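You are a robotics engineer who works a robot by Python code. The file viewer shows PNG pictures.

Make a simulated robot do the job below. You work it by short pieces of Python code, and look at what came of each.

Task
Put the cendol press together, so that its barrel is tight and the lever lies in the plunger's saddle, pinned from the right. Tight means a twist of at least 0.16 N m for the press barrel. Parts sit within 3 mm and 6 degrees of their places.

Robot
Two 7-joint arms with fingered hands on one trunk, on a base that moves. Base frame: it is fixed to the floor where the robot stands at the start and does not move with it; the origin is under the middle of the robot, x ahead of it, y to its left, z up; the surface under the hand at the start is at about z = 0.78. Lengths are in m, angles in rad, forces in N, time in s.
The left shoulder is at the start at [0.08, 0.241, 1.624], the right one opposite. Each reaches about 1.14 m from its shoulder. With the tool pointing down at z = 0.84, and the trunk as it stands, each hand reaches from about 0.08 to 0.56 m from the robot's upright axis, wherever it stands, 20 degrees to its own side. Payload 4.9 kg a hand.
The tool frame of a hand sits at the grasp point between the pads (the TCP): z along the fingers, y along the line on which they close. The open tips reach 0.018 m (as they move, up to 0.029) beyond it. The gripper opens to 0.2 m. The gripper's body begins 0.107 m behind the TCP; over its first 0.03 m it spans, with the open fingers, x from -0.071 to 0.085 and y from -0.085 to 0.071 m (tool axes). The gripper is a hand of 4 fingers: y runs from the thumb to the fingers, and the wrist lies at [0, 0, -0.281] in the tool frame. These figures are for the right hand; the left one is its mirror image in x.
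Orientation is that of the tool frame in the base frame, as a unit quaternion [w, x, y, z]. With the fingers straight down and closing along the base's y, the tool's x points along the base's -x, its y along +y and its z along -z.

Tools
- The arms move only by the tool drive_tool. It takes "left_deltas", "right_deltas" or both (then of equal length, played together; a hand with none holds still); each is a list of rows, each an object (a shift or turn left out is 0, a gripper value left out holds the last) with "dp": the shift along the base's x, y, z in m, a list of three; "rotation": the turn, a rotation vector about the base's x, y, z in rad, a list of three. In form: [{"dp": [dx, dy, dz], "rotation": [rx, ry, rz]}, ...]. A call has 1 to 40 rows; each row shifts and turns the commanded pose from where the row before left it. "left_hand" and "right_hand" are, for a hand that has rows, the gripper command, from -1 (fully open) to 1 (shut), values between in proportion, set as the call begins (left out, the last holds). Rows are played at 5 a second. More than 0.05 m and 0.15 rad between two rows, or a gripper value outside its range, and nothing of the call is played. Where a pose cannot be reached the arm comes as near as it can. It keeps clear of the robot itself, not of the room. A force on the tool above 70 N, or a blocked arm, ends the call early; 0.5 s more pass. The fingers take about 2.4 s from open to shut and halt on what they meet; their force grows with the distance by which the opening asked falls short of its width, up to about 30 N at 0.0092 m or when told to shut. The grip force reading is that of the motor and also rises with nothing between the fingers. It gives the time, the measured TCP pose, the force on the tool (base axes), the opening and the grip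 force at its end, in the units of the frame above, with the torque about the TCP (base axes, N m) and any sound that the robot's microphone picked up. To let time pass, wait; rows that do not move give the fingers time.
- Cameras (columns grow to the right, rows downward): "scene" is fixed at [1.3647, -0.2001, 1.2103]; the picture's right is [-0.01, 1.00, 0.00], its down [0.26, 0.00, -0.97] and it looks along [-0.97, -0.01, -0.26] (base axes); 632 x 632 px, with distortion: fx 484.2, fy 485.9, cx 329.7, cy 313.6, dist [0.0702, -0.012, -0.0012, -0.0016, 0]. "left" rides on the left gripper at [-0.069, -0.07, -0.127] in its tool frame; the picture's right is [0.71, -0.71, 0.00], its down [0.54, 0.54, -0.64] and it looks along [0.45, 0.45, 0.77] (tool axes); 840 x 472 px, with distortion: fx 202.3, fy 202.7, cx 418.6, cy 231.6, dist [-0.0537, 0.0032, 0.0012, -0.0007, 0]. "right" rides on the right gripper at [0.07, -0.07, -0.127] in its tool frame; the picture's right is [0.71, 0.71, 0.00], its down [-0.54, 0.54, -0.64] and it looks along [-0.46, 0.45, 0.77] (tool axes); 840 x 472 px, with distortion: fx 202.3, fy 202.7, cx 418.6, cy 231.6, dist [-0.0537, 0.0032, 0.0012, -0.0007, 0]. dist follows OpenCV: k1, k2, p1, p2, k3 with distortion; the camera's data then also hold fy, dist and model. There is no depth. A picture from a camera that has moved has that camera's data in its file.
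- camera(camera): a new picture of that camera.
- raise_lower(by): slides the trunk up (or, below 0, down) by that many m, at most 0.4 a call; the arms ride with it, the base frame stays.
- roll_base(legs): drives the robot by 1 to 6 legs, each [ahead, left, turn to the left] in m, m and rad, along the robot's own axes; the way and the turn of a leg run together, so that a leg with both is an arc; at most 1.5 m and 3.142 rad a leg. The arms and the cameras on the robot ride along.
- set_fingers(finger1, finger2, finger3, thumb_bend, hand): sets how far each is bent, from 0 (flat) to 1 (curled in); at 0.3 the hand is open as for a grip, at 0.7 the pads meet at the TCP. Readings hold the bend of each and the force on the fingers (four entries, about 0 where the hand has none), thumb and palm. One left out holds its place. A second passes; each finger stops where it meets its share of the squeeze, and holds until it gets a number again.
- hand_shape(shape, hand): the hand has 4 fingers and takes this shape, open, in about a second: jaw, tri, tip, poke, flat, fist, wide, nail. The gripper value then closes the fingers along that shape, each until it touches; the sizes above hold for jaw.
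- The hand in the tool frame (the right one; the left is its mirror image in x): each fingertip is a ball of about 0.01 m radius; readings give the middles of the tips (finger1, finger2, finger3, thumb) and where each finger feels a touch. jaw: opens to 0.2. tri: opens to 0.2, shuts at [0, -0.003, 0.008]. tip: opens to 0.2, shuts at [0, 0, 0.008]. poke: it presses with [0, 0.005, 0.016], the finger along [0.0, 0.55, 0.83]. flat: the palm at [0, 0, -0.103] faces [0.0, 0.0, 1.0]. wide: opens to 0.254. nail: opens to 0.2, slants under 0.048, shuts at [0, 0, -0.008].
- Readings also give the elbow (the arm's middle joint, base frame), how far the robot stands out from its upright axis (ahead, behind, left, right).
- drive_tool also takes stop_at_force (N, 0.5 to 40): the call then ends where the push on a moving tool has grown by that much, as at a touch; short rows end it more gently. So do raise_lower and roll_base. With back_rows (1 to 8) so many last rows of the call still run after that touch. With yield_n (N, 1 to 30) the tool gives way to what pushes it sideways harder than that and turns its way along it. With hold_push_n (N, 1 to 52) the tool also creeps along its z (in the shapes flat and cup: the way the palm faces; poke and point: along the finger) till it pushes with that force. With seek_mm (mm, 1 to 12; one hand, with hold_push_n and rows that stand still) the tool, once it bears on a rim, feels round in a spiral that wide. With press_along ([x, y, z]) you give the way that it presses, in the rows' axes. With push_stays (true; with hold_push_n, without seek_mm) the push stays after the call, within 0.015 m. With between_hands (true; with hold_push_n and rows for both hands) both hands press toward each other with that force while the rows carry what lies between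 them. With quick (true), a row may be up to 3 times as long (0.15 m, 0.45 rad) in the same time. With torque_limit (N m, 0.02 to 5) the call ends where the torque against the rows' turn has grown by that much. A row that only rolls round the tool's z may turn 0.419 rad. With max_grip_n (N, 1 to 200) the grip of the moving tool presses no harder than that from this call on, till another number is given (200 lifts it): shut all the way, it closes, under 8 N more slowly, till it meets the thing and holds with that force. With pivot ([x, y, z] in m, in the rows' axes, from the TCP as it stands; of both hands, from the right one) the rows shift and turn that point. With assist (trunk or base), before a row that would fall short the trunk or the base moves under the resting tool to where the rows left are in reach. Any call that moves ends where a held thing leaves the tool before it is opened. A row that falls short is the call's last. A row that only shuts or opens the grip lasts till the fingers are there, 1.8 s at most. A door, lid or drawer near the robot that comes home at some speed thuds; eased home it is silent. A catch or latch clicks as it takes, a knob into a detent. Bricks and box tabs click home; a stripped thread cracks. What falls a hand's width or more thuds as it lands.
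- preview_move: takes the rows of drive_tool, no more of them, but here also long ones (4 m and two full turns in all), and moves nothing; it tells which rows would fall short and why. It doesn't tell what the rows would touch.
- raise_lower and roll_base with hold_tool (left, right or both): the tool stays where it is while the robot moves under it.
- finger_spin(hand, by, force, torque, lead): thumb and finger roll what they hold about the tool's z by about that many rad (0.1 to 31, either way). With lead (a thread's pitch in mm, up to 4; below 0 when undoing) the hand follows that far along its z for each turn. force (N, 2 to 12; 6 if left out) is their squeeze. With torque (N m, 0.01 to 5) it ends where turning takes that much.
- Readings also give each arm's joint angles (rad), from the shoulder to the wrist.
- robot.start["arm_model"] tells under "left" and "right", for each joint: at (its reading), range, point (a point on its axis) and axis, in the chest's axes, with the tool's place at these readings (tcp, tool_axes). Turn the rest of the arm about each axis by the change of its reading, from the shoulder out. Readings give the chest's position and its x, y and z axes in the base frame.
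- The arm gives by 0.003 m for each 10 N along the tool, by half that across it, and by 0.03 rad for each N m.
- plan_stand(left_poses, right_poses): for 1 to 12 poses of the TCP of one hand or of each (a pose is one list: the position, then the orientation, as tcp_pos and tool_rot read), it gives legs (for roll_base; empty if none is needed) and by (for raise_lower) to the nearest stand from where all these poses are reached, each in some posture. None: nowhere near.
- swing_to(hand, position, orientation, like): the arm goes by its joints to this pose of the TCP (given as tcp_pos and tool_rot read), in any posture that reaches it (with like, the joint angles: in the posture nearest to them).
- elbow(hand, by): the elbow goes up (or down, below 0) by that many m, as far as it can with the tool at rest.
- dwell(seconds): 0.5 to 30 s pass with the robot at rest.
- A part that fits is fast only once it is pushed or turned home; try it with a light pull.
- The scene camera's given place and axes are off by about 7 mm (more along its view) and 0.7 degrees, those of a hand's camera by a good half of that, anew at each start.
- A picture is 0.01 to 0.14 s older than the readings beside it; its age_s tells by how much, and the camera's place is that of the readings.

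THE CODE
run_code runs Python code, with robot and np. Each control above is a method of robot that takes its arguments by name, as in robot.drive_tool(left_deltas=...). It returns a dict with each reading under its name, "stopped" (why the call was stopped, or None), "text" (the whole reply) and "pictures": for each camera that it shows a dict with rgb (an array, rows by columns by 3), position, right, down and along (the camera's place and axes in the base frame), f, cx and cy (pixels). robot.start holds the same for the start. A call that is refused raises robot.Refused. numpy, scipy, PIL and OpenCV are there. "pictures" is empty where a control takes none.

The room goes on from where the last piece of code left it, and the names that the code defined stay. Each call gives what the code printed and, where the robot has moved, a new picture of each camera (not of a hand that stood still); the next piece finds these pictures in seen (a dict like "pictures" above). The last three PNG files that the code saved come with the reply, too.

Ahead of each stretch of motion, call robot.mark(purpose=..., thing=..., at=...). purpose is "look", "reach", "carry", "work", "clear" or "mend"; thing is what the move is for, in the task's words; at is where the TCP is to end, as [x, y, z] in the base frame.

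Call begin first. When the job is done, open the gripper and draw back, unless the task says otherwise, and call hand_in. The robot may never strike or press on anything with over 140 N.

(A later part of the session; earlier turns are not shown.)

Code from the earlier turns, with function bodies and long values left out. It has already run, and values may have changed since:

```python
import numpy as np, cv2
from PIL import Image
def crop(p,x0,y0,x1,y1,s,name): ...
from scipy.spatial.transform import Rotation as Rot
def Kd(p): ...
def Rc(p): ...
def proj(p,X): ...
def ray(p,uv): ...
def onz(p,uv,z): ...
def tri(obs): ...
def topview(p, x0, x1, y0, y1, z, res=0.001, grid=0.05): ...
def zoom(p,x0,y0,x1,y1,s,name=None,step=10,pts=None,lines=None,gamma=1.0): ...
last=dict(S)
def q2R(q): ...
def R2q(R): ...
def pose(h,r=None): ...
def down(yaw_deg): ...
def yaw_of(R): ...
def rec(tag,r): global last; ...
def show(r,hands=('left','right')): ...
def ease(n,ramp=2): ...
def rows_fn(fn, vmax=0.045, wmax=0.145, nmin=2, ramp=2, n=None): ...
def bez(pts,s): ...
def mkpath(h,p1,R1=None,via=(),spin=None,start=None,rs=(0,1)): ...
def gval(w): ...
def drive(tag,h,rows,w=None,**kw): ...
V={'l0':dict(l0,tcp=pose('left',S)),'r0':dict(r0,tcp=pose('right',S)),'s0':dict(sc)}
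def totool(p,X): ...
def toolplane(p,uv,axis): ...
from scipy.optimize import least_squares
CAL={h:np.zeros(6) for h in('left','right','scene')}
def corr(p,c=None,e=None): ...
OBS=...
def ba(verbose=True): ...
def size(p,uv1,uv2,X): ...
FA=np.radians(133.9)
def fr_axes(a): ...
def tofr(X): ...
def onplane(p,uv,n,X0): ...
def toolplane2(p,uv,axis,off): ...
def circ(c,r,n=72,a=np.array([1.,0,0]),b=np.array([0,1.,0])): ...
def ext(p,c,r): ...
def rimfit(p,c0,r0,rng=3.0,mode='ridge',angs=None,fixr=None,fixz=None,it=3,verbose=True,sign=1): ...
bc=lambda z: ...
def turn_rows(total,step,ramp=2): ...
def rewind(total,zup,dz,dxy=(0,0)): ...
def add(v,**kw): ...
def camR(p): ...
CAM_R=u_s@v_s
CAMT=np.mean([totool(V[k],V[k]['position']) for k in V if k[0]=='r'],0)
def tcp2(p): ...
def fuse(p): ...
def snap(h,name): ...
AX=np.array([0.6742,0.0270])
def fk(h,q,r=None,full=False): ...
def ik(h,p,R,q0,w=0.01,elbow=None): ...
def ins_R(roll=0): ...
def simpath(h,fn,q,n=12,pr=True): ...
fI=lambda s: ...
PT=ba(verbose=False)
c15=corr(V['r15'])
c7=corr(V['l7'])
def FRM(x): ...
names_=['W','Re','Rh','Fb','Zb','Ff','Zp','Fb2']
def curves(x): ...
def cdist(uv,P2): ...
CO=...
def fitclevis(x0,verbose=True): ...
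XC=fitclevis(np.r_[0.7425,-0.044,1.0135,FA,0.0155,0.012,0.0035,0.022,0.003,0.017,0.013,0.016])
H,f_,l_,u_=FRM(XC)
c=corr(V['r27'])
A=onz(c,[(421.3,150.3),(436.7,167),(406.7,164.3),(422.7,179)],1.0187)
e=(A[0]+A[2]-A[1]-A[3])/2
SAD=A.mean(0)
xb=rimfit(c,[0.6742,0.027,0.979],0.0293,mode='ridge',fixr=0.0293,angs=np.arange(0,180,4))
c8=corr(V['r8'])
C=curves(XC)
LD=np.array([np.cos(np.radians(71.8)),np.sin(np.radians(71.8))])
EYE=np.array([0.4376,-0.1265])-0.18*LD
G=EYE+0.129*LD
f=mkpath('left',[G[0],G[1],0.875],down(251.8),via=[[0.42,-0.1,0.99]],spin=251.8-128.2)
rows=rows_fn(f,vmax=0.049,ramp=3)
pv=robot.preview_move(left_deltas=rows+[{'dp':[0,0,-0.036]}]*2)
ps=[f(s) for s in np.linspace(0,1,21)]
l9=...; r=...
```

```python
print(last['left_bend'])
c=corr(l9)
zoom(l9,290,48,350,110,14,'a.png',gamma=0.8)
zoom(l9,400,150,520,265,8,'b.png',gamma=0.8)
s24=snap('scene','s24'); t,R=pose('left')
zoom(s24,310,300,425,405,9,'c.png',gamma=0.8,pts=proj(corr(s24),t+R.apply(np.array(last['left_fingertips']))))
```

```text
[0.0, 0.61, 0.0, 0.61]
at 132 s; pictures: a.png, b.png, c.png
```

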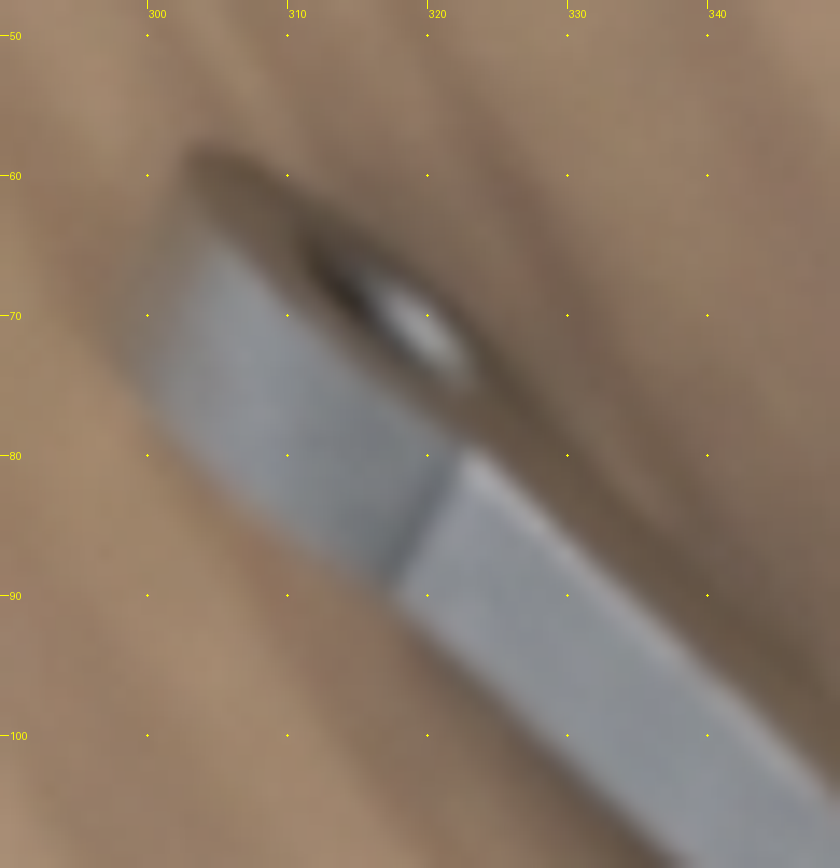

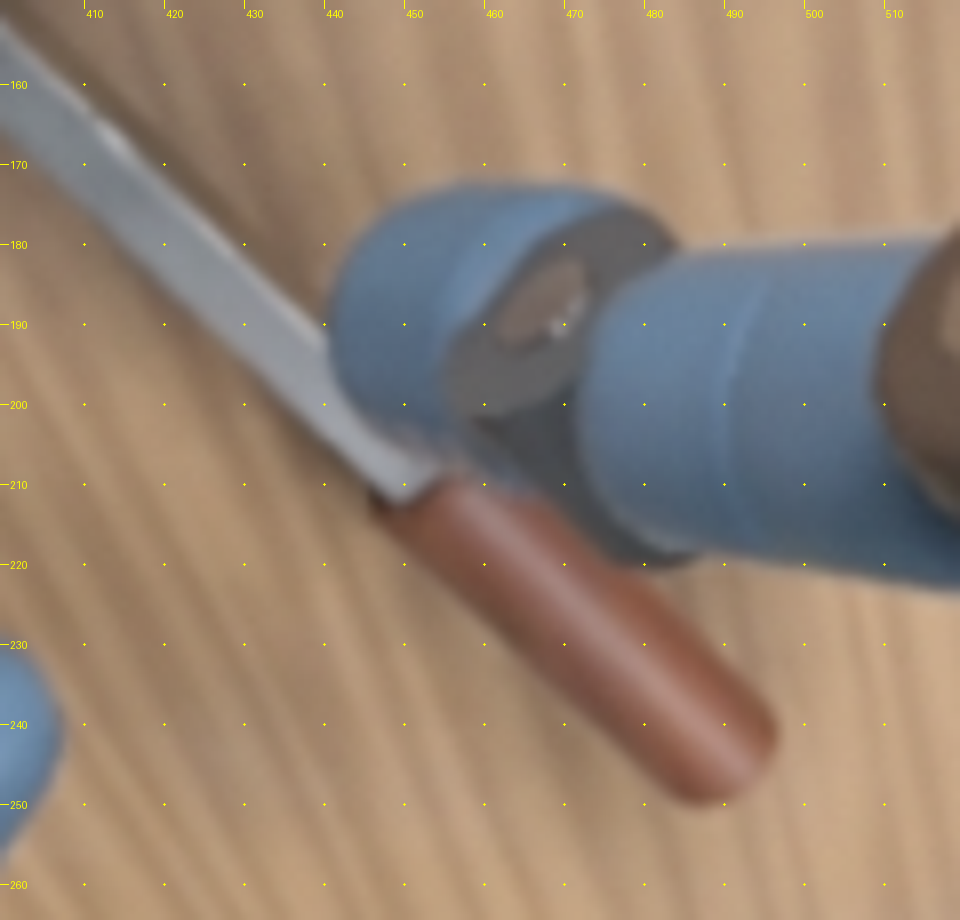

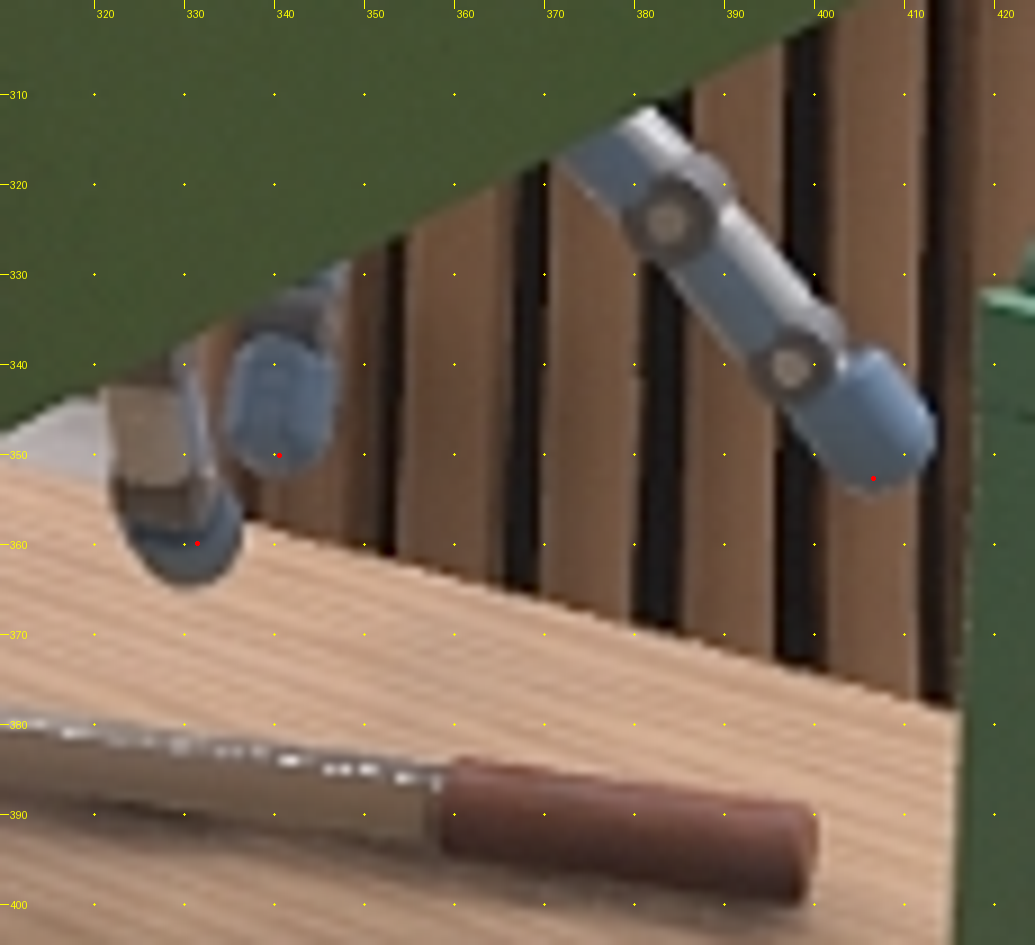

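```python
c=corr(l9)
A=onz(c,[(322.7,79),(317.5,89.8),(440,192.5),(436,200.5),(449,212.5)],0.804); print(A.round(4))
a=A[:2].mean(0); b=A[2:4].mean(0); dd=(b-a)[:2]; dd/=np.linalg.norm(dd); ang=np.degrees(np.arctan2(dd[1],dd[0])); print(ang,np.linalg.norm(A[0]-A[1]))
n=np.array([dd[1],-dd[0],0]); LD3=np.r_[dd,0]
hole=onplane(c,[(317.3,70.3)],n,a-0.005*n)[0]; print('hole on face',hole.round(4),'rel junction',((hole-a)@LD3).round(4))
EYE3=a+LD3*((hole-a)@LD3); EYE3[2]=0.7955; print(EYE3.round(4))
G=(EYE3+0.129*LD3)[:2]; print(G)
robot.mark(purpose='reach',thing='lever',at=[float(G[0]),float(G[1]),0.803])
f=mkpath('left',[G[0],G[1],0.812],down(ang+180),via=[[G[0],G[1],0.845]])
r=drive('L10','left',rows_fn(f,vmax=0.018),w=0.036); show(r,('left',))
l10=snap('left','l10'); c=corr(l10)
A=onz(c,[(0,0)],0.804)
zoom(l10,225,60,530,300,4.2,'a.png',gamma=0.8,step=20,lines=[proj(c,[EYE3+[0,0,0.0085]+s*LD3+k*0.005*n for s in np.linspace(0,0.18,12)]) for k in(1,-1)])
```

```text
[[ 0.3797 -0.2864  0.804 ]
 [ 0.389  -0.2887  0.804 ]
 [ 0.426  -0.1506  0.804 ]
 [ 0.4368 -0.1494  0.804 ]
 [ 0.4439 -0.1276  0.804 ]]
71.11986404935347 0.009654037878867722
hole on face [ 0.3769 -0.2939  0.7975] rel junction -0.0084
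[ 0.3816 -0.2955  0.7955]
[ 0.42339095 -0.17342208]
t 133.9 stopped: None
left p [ 0.4232 -0.1735  0.8119] yaw -108.7 z [ 0.005  0.006 -1.   ] F [-0.3, -0.3, -0.3] M [0.0, 0.0, 0.0] w 0.0349 gf 0.0
   q [-0.265, 0.274, -0.845, 1.222, 0.199, -1.407, 0.731] elbow [0.2175, 0.1727, 1.1993] ff [0.0, 0.0, 0.1, 0.1, 0.0, 0.1]
   tips [[-0.1426, 0.001, -0.011], [-0.0004, 0.0283, 0.0084], [0.1447, -0.0003, -0.0131], [0.0001, -0.0285, 0.0079]]
left joints allow a turn about the tool's z of: [4.363, -2.269]
at 134 s; pictures: scene, left, a.png
```

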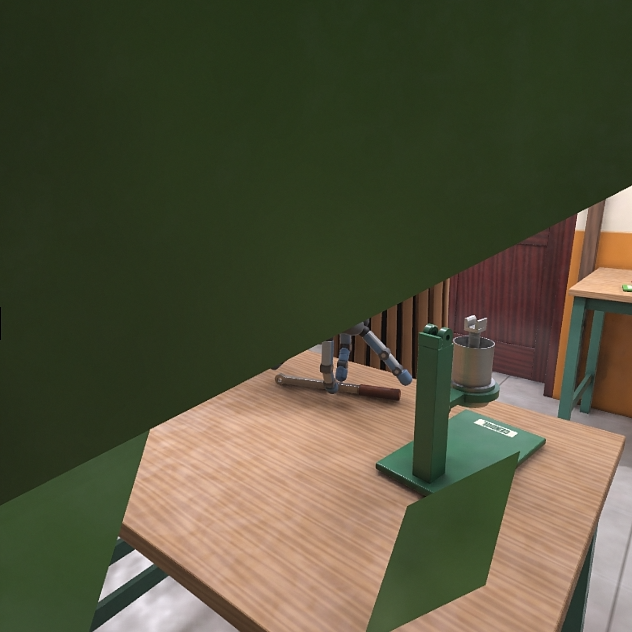

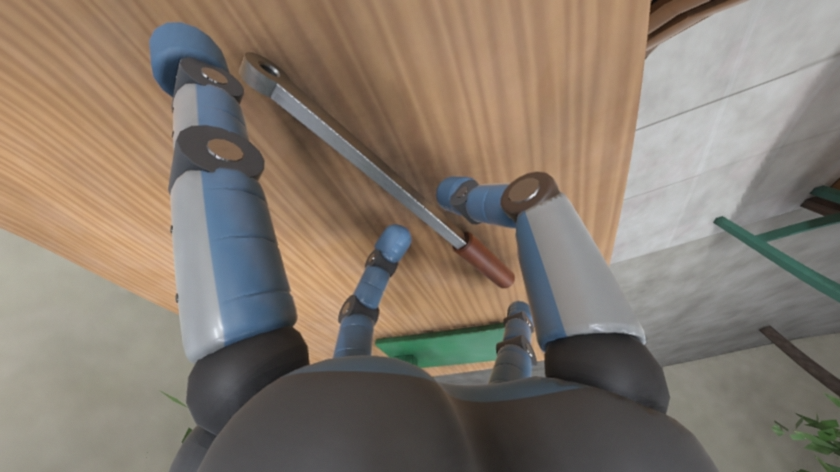

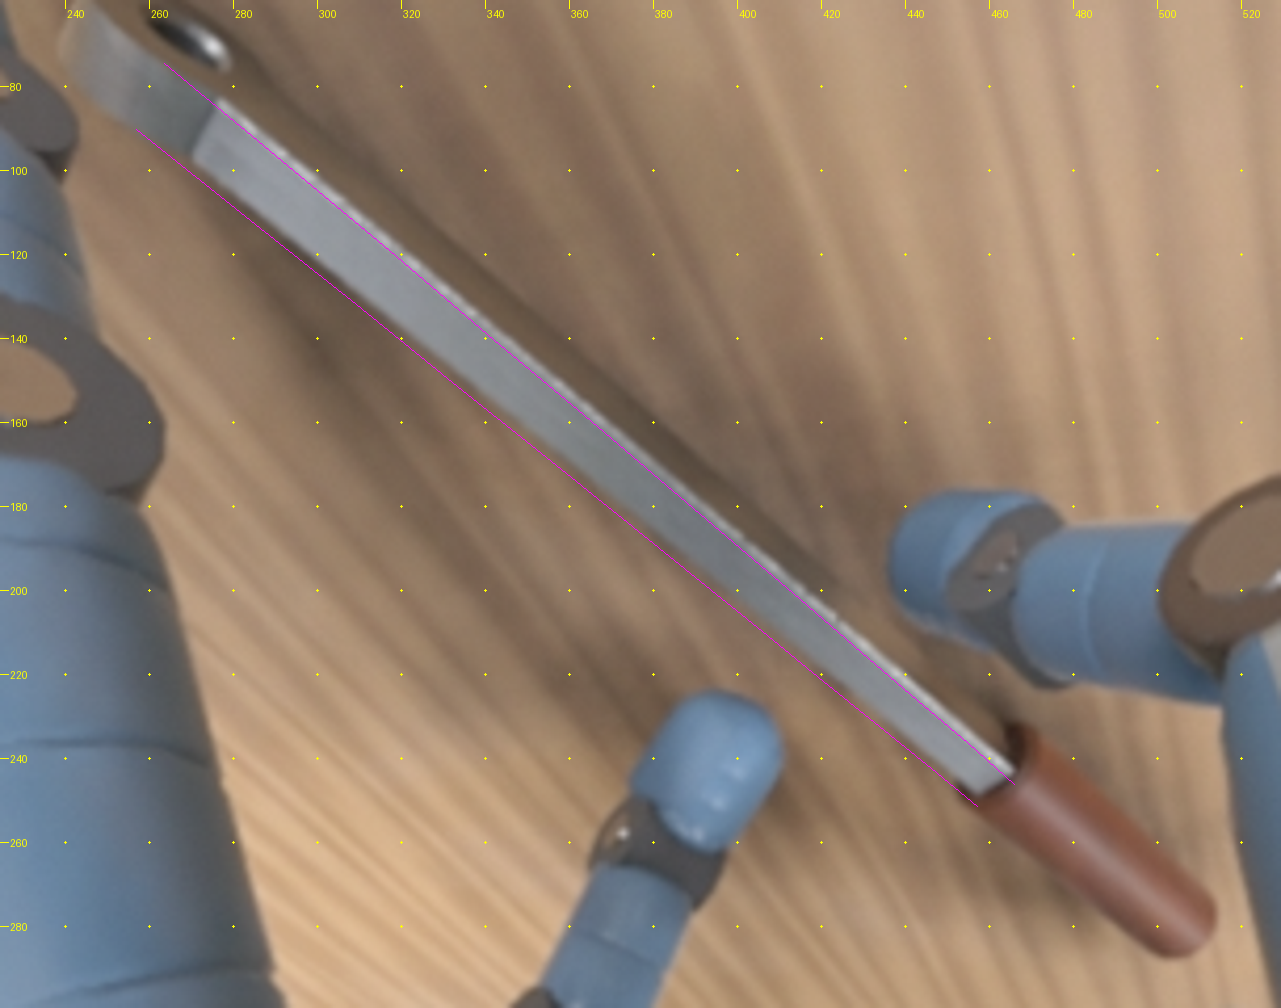

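```python
r=drive('L11','left',[{'dp':[-0.0004,0.0001,-0.002]}]*2+[{'dp':[0,0,-0.002]}]*8,stop_at_force=2.5); show(r,('left',)); print(r.get('left_touch'))
l11=snap('left','l11'); s25=snap('scene','s25'); t,R=pose('left')
zoom(s25,310,345,425,410,10,'c.png',gamma=0.8,pts=proj(corr(s25),t+R.apply(np.array(last['left_fingertips']))))
```

```text
t 136.1 stopped: stopped in row 8 (left hand): the force on the tool changed by as much as was asked; the commanded pose now lies on the row's line, as far along as the tool got
left p [ 0.4228 -0.1744  0.7994] yaw -108.7 z [ 0.008  0.006 -1.   ] F [0.2, -0.8, 0.2] M [0.02, 0.04, -0.01] w 0.0351 gf 0.1
   q [-0.279, 0.283, -0.843, 1.182, 0.206, -1.372, 0.735] elbow [0.2183, 0.1712, 1.2026] ff [0.0, 0.0, 0.1, 0.1, 0.1, 0.1]
   tips [[-0.1426, 0.001, -0.011], [-0.0004, 0.0283, 0.0084], [0.1458, -0.0008, -0.0133], [0.0001, -0.0285, 0.0079]]
left joints allow a turn about the tool's z of: [4.363, -2.269]
stopped in row 8 (left hand): the force on the tool changed by as much as was asked; the commanded pose now lies on the row's line, as far along as the tool got
None
at 136 s; pictures: scene, left, c.png
```

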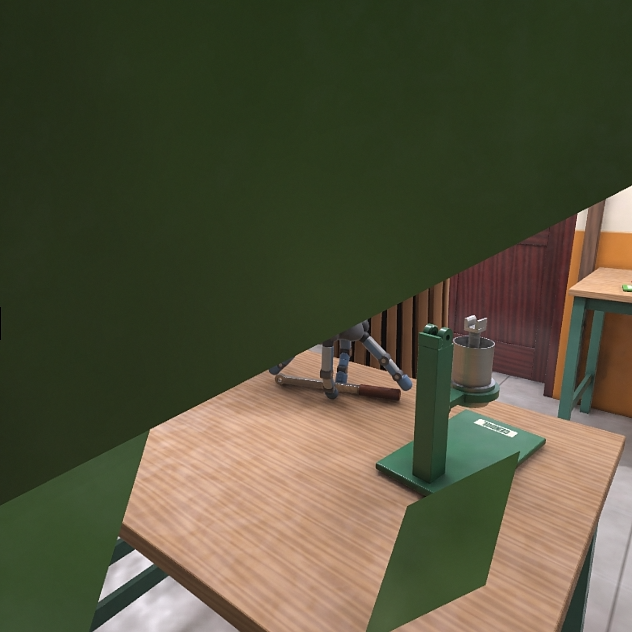

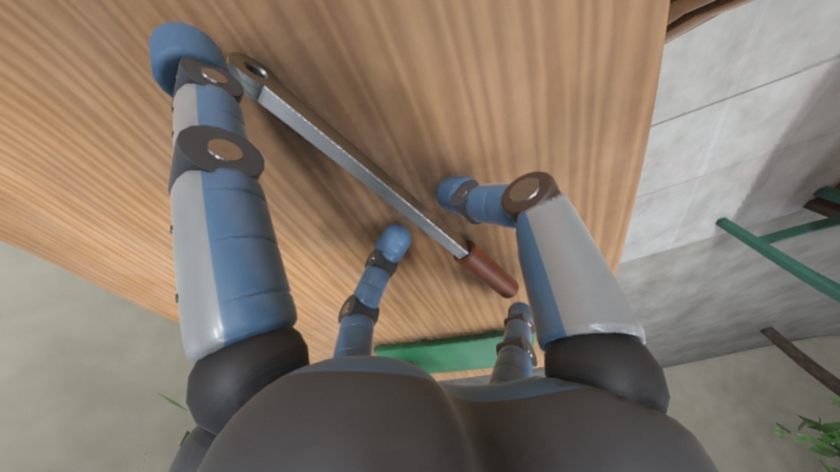

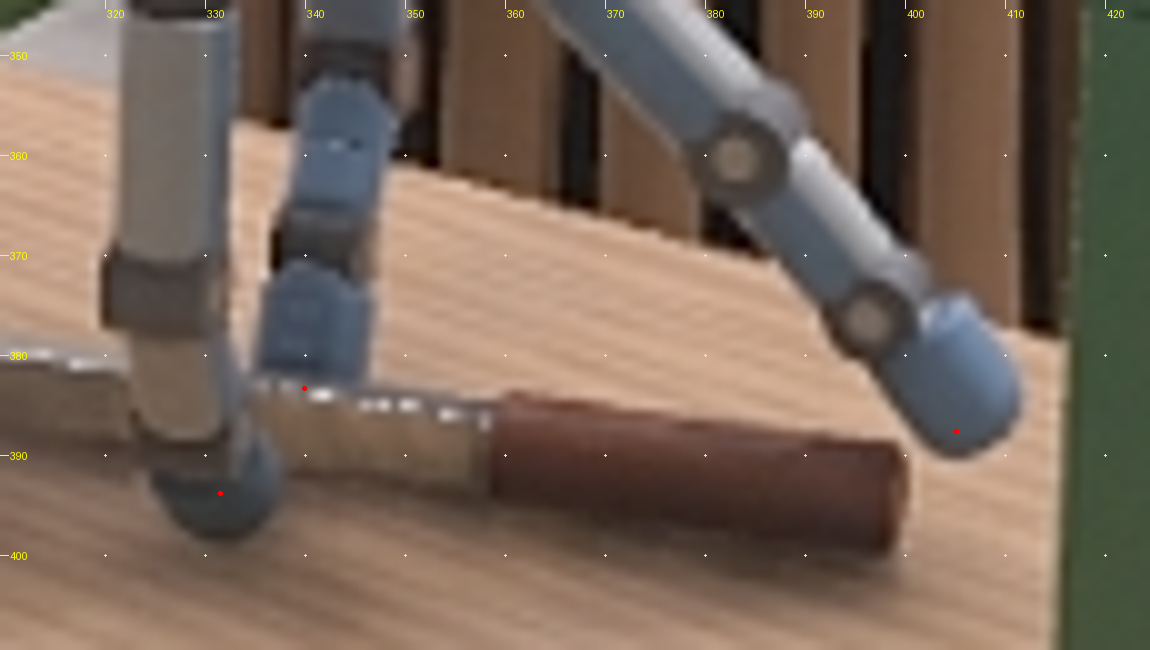

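```python
r=drive('L12','left',[{'dp':[0,0,0.0018]},{},{},{},{},{}],w=0.0,max_grip_n=24); show(r,('left',)); print(r.get('left_touch'),r.get('left_mean force'))
if r['left_grasp_force']<20:
    r=drive('L12b','left',[{},{},{}]); show(r,('left',)); print(r.get('left_touch'),r.get('left_mean force'))
l12=snap('left','l12')
if r['left_grasp_force']>15:
    robot.mark(purpose='carry',thing='lever',at=[0.654,0.048,1.02])
    r=drive('L13','left',[{'dp':[0,0,z]} for z in(0.002,0.004,0.005,0.004,0.002)]+[{}]*2); show(r,('left',)); print(r.get('left_touch'),r.get('left_mean force'))
    l13=snap('left','l13'); s26=snap('scene','s26')
    ims=[zoom(V[k],215,40,305,125,7,gamma=0.8) for k in('l12','l13')]
    W=Image.new('RGB',(ims[0].width*2,ims[0].height))
    for i,m in enumerate(ims): W.paste(m,(i*m.width,0))
    W.save('a.png')
    zoom(s26,262,340,425,410,8,'c.png',gamma=0.8)
```

```text
t 137.8 stopped: None
left p [ 0.4229 -0.1747  0.8003] yaw -108.8 z [ 0.004  0.001 -1.   ] F [-0.4, 0.3, 0.6] M [-0.1, 0.05, 0.01] w 0.0052 gf 24.0
   q [-0.276, 0.279, -0.843, 1.187, 0.206, -1.374, 0.731] elbow [0.2176, 0.1718, 1.2] ff [2.6, 20.5, 1.8, 0.0, 20.8, 0.0]
   tips [[-0.1413, -0.0001, -0.0083], [-0.0003, 0.0102, 0.0084], [0.14, 0.0001, -0.008], [0.0001, -0.0128, 0.0081]]
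left joints allow a turn about the tool's z of: [4.363, -2.269]
[[-0.1366, 0.0004, -0.0012], [0.0004, 0.0042, 0.008], [0.1331, -0.0008, -0.0033], [0.0003, -0.0064, 0.0083]] [-0.22, -0.3, 0.05]
t 139.3 stopped: None
left p [ 0.4214 -0.1749  0.8174] yaw -108.8 z [ 0.008 -0.001 -1.   ] F [0.1, -0.1, -2.9] M [0.08, -0.05, -0.04] w 0.0052 gf 23.9
   q [-0.26, 0.265, -0.84, 1.246, 0.192, -1.421, 0.726] elbow [0.2131, 0.1748, 1.1968] ff [3.7, 19.8, 4.3, 0.0, 19.8, 0.0]
   tips [[-0.1396, 0.0, -0.0085], [-0.0003, 0.0102, 0.0084], [0.1391, -0.0002, -0.0082], [0.0001, -0.0128, 0.0081]]
left joints allow a turn about the tool's z of: [4.538, -2.269]
[[-0.136, 0.0005, -0.0014], [-0.0005, 0.0033, 0.0078], [0.1336, -0.0016, -0.0032], [-0.0001, -0.0055, 0.0081]] [-0.03, 0.06, -2.71]
at 139 s; pictures: scene, left, a.png, c.png
```

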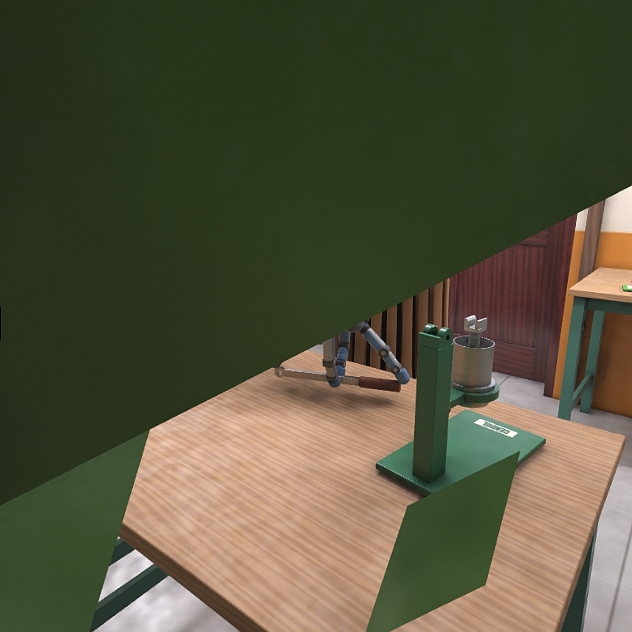

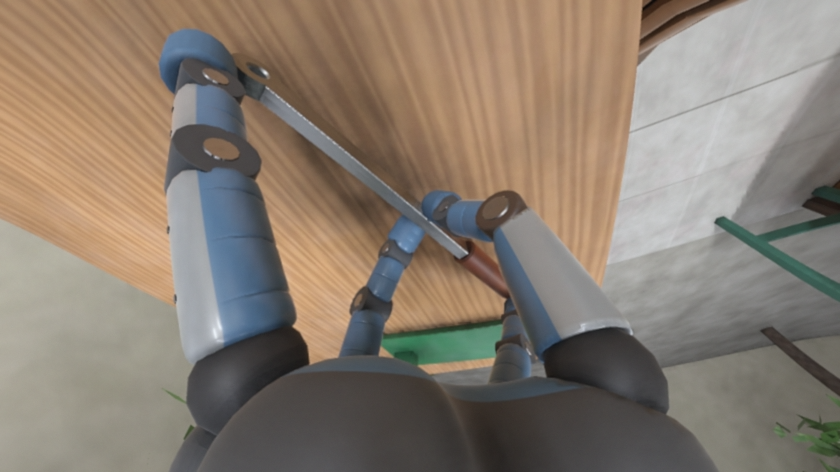

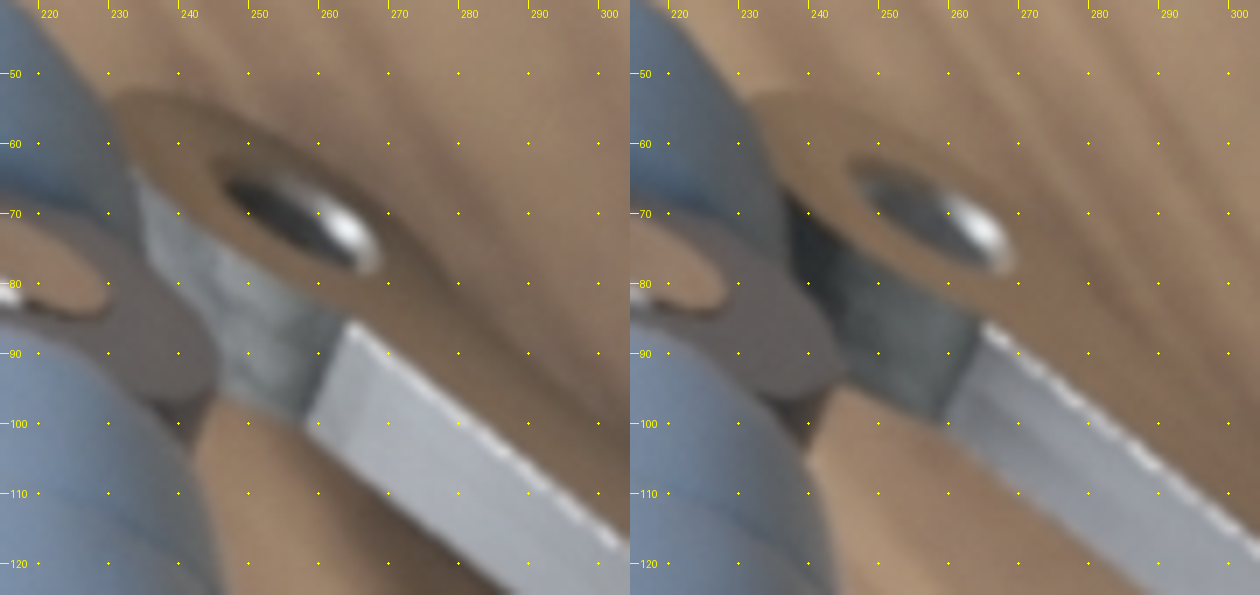

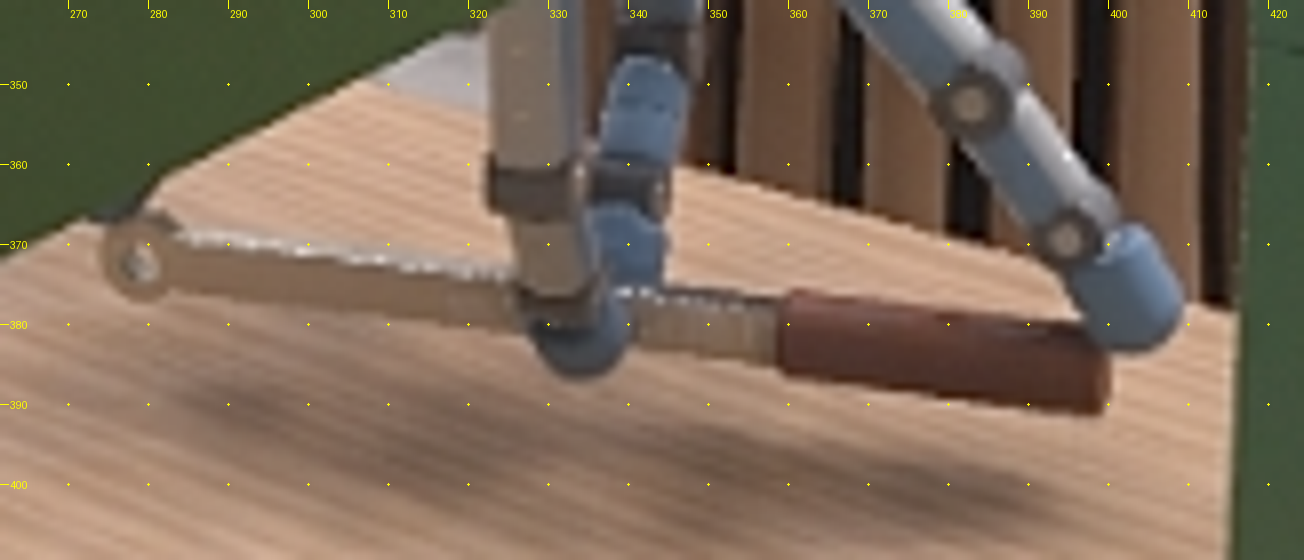

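```python
print(last['left_bend'])
r=rec('dw',robot.dwell(seconds=2)); show(r,('left',)); print(r['left_bend'],r.get('left_touch'))
l14=snap('left','l14')
def shift(a,b,box):
    x0,y0,x1,y1=box
    A=V[a]['rgb'][y0:y1,x0:x1].astype(np.float32).mean(2); B_=V[b]['rgb'][y0:y1,x0:x1].astype(np.float32).mean(2)
    w=np.eye(2,3,dtype=np.float32); cc,w=cv2.findTransformECC(A,B_,w,cv2.MOTION_TRANSLATION,(3,100,1e-6),None,3); return w[:,2].round(2),round(cc,3)
print(shift('l13','l14',(244,58,274,104)),shift('l13','l14',(450,235,490,275)))
```

```text
[0.0, 0.7, 0.02, 0.68]
t 141.3 stopped: None
left p [ 0.4215 -0.1748  0.8173] yaw -108.8 z [ 0.008 -0.001 -1.   ] F [-0.8, 0.3, -2.2] M [0.06, -0.02, -0.02] w 0.0052 gf 23.9
   q [-0.26, 0.265, -0.84, 1.244, 0.192, -1.421, 0.726] elbow [0.213, 0.1755, 1.2008] ff [3.9, 19.6, 4.3, 0.0, 19.9, 0.1]
   tips [[-0.1396, 0.0, -0.0085], [-0.0003, 0.0102, 0.0084], [0.1391, -0.0002, -0.0082], [0.0001, -0.0128, 0.0081]]
[0.0, 0.7, 0.02, 0.68] [[-0.136, 0.0005, -0.0009], [-0.0001, 0.0044, 0.0078], [0.1339, -0.0009, -0.0038], [0.0, -0.0057, 0.0078]]
(array([-0.02, -0.01], dtype=float32), 0.999) (array([-0.03,  0.01], dtype=float32), 1.0)
at 141 s; pictures: scene
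```

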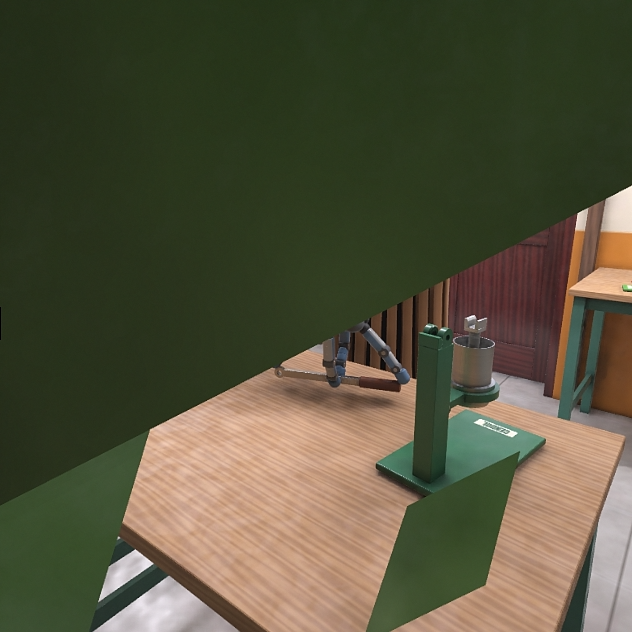

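```python
CAMT_L=np.mean([totool(V[k],V[k]['position']) for k in V if k[0]=='l'],0)
CAM_RL=np.mean([Rc(V[k])@V[k]['tcp'][1].as_matrix() for k in V if k[0]=='l'],0); u_s,_,v_s=np.linalg.svd(CAM_RL); CAM_RL=u_s@v_s; print(CAMT_L)
def fuse(p):
    if p.get('fused') or p['hand']=='scene': return p
    CT,CR=(CAMT,CAM_R) if p['hand']=='right' else (CAMT_L,CAM_RL)
    t1,R1=p['tcp']; R2=Rot.from_matrix(Rc(p).T@CR); t2=p['position']-R2.apply(CT)
    R=Rot.from_rotvec((R2*R1.inv()).as_rotvec()/2)*R1
    t=(t1+t2)/2; M=CR@R.as_matrix().T
    p['raw']=(p['position'],p['right'],p['down'],p['along'],p['tcp'])
    p['position']=t+R.apply(CT); p['right'],p['down'],p['along']=M; p['tcp']=(t,R); p['fused']=True
    return p
for k in V:
    fuse(V[k])
    if V[k]['hand']=='right':
        t,R=V[k]['tcp']; V[k]['position']=t+R.apply(CAMT)
PT=ba(verbose=False); print({h:((CAL[h][:3]*1000).round(1),np.degrees(CAL[h][3:]).round(2)) for h in CAL})
XC=fitclevis(XC); H,f_,l_,u_=FRM(XC)
zoom(V['l14'],385,180,515,305,8,'a.png',gamma=0.8)
c=corr(V['l14'])
for z in (0.0055,0.0065,0.0075):
    print(z,'hole',toolplane2(c,[(257.5,70.3),(245.5,62.8),(269.3,78)],2,z).tolist(),'top edges',toolplane2(c,[(265,85),(258.7,100.7)],2,z-0.008).tolist())
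```

```text
[-0.06953067 -0.06951713 -0.126892  ]
{'left': (array([-1.3,  2.2,  3.3]), array([-0.2 , -0.36, -0.46])), 'right': (array([3.1, 3. , 1.5]), array([ 0.02,  0.23, -0.2 ])), 'scene': (array([ 3.1,  0.7, -6. ]), array([-0.29,  0.88, -0.15]))}
H [ 0.7432 -0.0447  1.0133] yaw 133.81 {'W': np.float64(0.0156), 'Re': np.float64(0.0123), 'Rh': np.float64(0.0044), 'Fb': np.float64(0.0215), 'Zb': np.float64(0.0042), 'Ff': np.float64(0.0175), 'Zp': np.float64(0.0126), 'Fb2': np.float64(0.0158)}
('r8', 'pfL') [ 0.1 -0.8]
('r8', 'earR') [-0.1  0.1  0.8  0.7 -0.5]
('s0', 'pfL') [ 0.8 -0.2]
('l1', 'btR') [-0.1  0.9]
('r6', 'bfL') [ 0.8 -0. ]
('r6', 'pfL') [-0.1  1.1]
('r6', 'pfR') [ 1.  -0.3]
('r15', 'pfL') [ 0.7 -0. ]
{'r8': [0.3, -0.1, 0.0], 's0': [0.3, -0.2, -0.1], 'l1': [0.0, 0.5, -0.2], 'r6': [0.1, -0.6, 0.0], 'r5': [0.1, 0.2, -0.1], 'r15': [0.0, -0.1, -0.1], 'l0': [-0.7, 0.2, -0.3], 'r27': [-0.4, -0.2, 0.1]}
0.0055 hole [[-0.1301, -0.0048, 0.0055], [-0.1364, -0.0038, 0.0055], [-0.1238, -0.0058, 0.0055]] top edges [[-0.1209, -0.0049, -0.0025], [-0.1207, 0.0049, -0.0025]]
0.0065 hole [[-0.1306, -0.0044, 0.0065], [-0.1369, -0.0033, 0.0065], [-0.1242, -0.0053, 0.0065]] top edges [[-0.1213, -0.0044, -0.0015], [-0.1212, 0.0054, -0.0015]]
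0.0075 hole [[-0.1311, -0.0039, 0.0075], [-0.1375, -0.0028, 0.0075], [-0.1247, -0.0049, 0.0075]] top edges [[-0.1218, -0.0039, -0.0005], [-0.1216, 0.006, -0.0005]]
at 141 s; pictures: a.png
```

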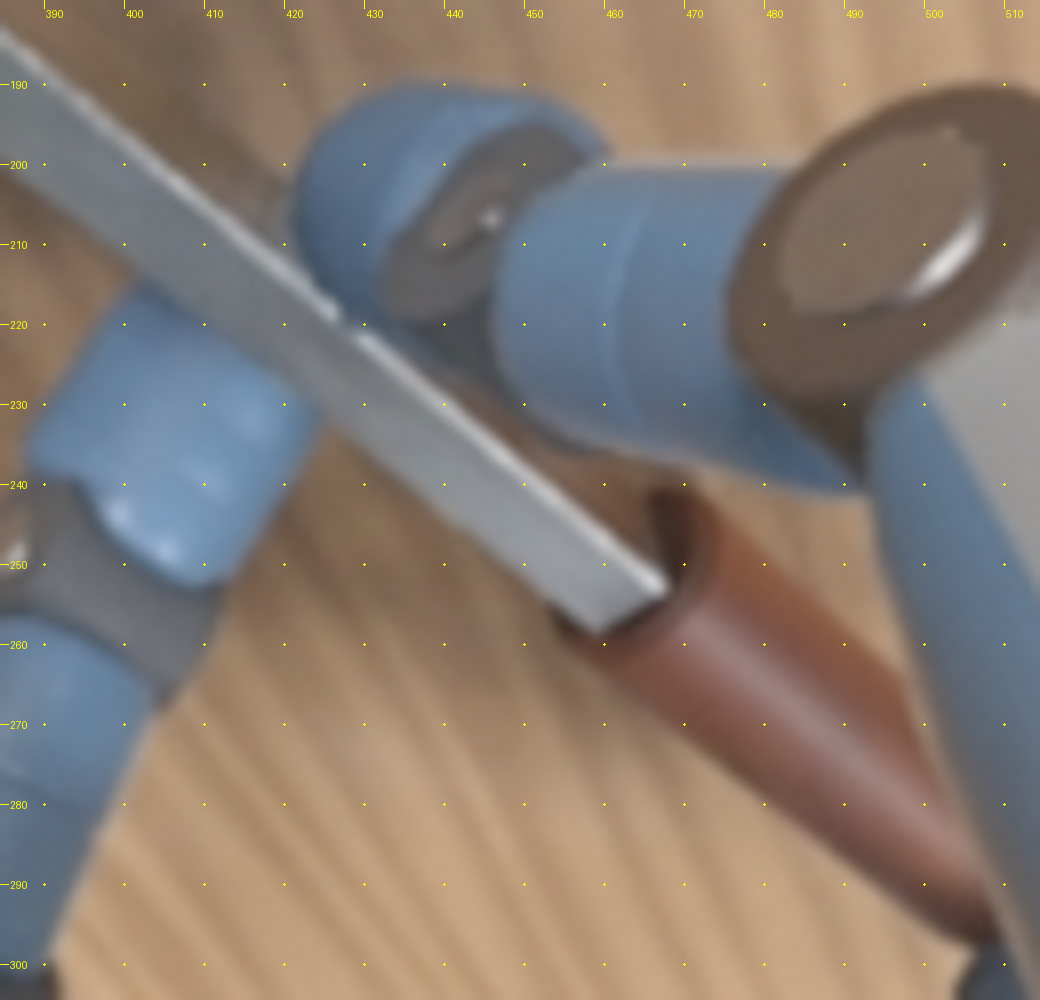

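```python
c=corr(V['l14'])
Tt=toolplane2(c,[(265,85),(258.7,100.7),(467.7,252.5),(459,258.7),(410,204.5),(402,214.5)],2,-0.0015); print(Tt)
a=Tt[:2].mean(0); b=Tt[2:4].mean(0); dt=(b-a)/np.linalg.norm(b-a); print('dir in tool',dt,np.degrees(np.arctan2(dt[1],dt[0])))
EYET=np.array([-0.1305,a[1]+(-0.1305-a[0])*dt[1],0.0065]); print(EYET)
yawP=np.degrees(XC[3])+180+np.degrees(np.arctan2(dt[1],dt[0])); RP=down(yawP); print('yaw',yawP,'lever dir',np.degrees(np.arctan2(*RP.apply(dt)[1::-1])))
TP=H-RP.apply(EYET); print('place',TP.round(4))
robot.mark(purpose='carry',thing='lever',at=TP.round(4).tolist())
p0,R0=pose('left')
f=mkpath('left',TP+[0,0,0.036],RP,via=[p0+[0,0,0.14],[0.47,-0.08,1.09],[0.60,0.03,1.08]],rs=(0.08,0.92))
rows=rows_fn(f,vmax=0.024,ramp=5)
md=9
for s in np.linspace(0,1,61):
    p,R=f(s); Q=p+R.apply([[x,0,0.018] for x in np.linspace(-0.155,0.155,32)])
    for cxy,rad,top in((AX,0.045,0.985),(AX,0.018,1.02),(H[:2],0.028,1.026)):
        dh=np.maximum(np.linalg.norm(Q[:,:2]-cxy,axis=1)-rad,0); dz=np.maximum(Q[:,2]-top,0); md=min(md,np.hypot(dh,dz).min())
print('rows',len(rows),'min clearance',round(md,4))
pv=robot.preview_move(left_deltas=rows+[{'dp':[0,0,-0.036]}]); print(pv['text'])
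if 'every row is in reach' in pv['text'] and md>0.008:
    r=drive('L15','left',rows); show(r,('left',)); print(r.get('left_touch'))
    l15=snap('left','l15'); s27=snap('scene','s27'); c=corr(l15); C=curves(XC); print(c['tcp'][0].round(4))
    zoom(l15,215,30,345,135,9,'a.png',gamma=0.7,lines=[proj(c,C[k]) for k in('holeR','earR','earL')])
    zoom(s27,400,280,560,370,8,'b.png',gamma=0.8)
    zoom(l15,340,130,470,250,8,'c.png',gamma=0.8)
```

```text
[[-0.1213 -0.0044 -0.0015]
 [-0.1212  0.0054 -0.0015]
 [ 0.0532 -0.0049 -0.0015]
 [ 0.0542  0.0055 -0.0015]
 [-0.0167 -0.0045 -0.0015]
 [-0.0148  0.0062 -0.0015]]
dir in tool [ 0.99999935 -0.00114318  0.        ] -0.0654995765118493
[-0.1305      0.00051057  0.0065    ]
yaw 313.74442130911376 lever dir 133.80992088562562
place [0.6526 0.0492 1.0198]
rows 28 min clearance 0.0118
every row is in reach
left fingertips at the last pose, as now bent (base frame): [[0.751, -0.052, 1.029], [0.661, 0.056, 1.013], [0.558, 0.15, 1.028], [0.645, 0.04, 1.013]]
t 147.2 stopped: None
left p [0.6535 0.049  1.0569] yaw -46.3 z [ 0.  0. -1.] F [-0.1, -0.2, -2.8] M [0.08, 0.06, 0.0] w 0.0049 gf 24.1
   q [0.084, 0.417, -0.546, 1.587, 0.227, -1.936, 1.269] elbow [0.2947, 0.2372, 1.2285] ff [3.5, 20.3, 4.0, 0.0, 20.5, 0.0]
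   tips [[-0.1389, 0.0003, -0.0071], [-0.0003, 0.0102, 0.0084], [0.1391, -0.0002, -0.0082], [0.0001, -0.0128, 0.0081]]
left joints allow a turn about the tool's z of: [4.887, -1.92]
[[-0.1362, 0.0003, -0.0002], [-0.0006, 0.0042, 0.0078], [0.1343, -0.0011, -0.0035], [-0.0001, -0.0054, 0.0086]]
[0.6537 0.0489 1.0567]
at 147 s; pictures: scene, left, a.png, b.png, c.png
```

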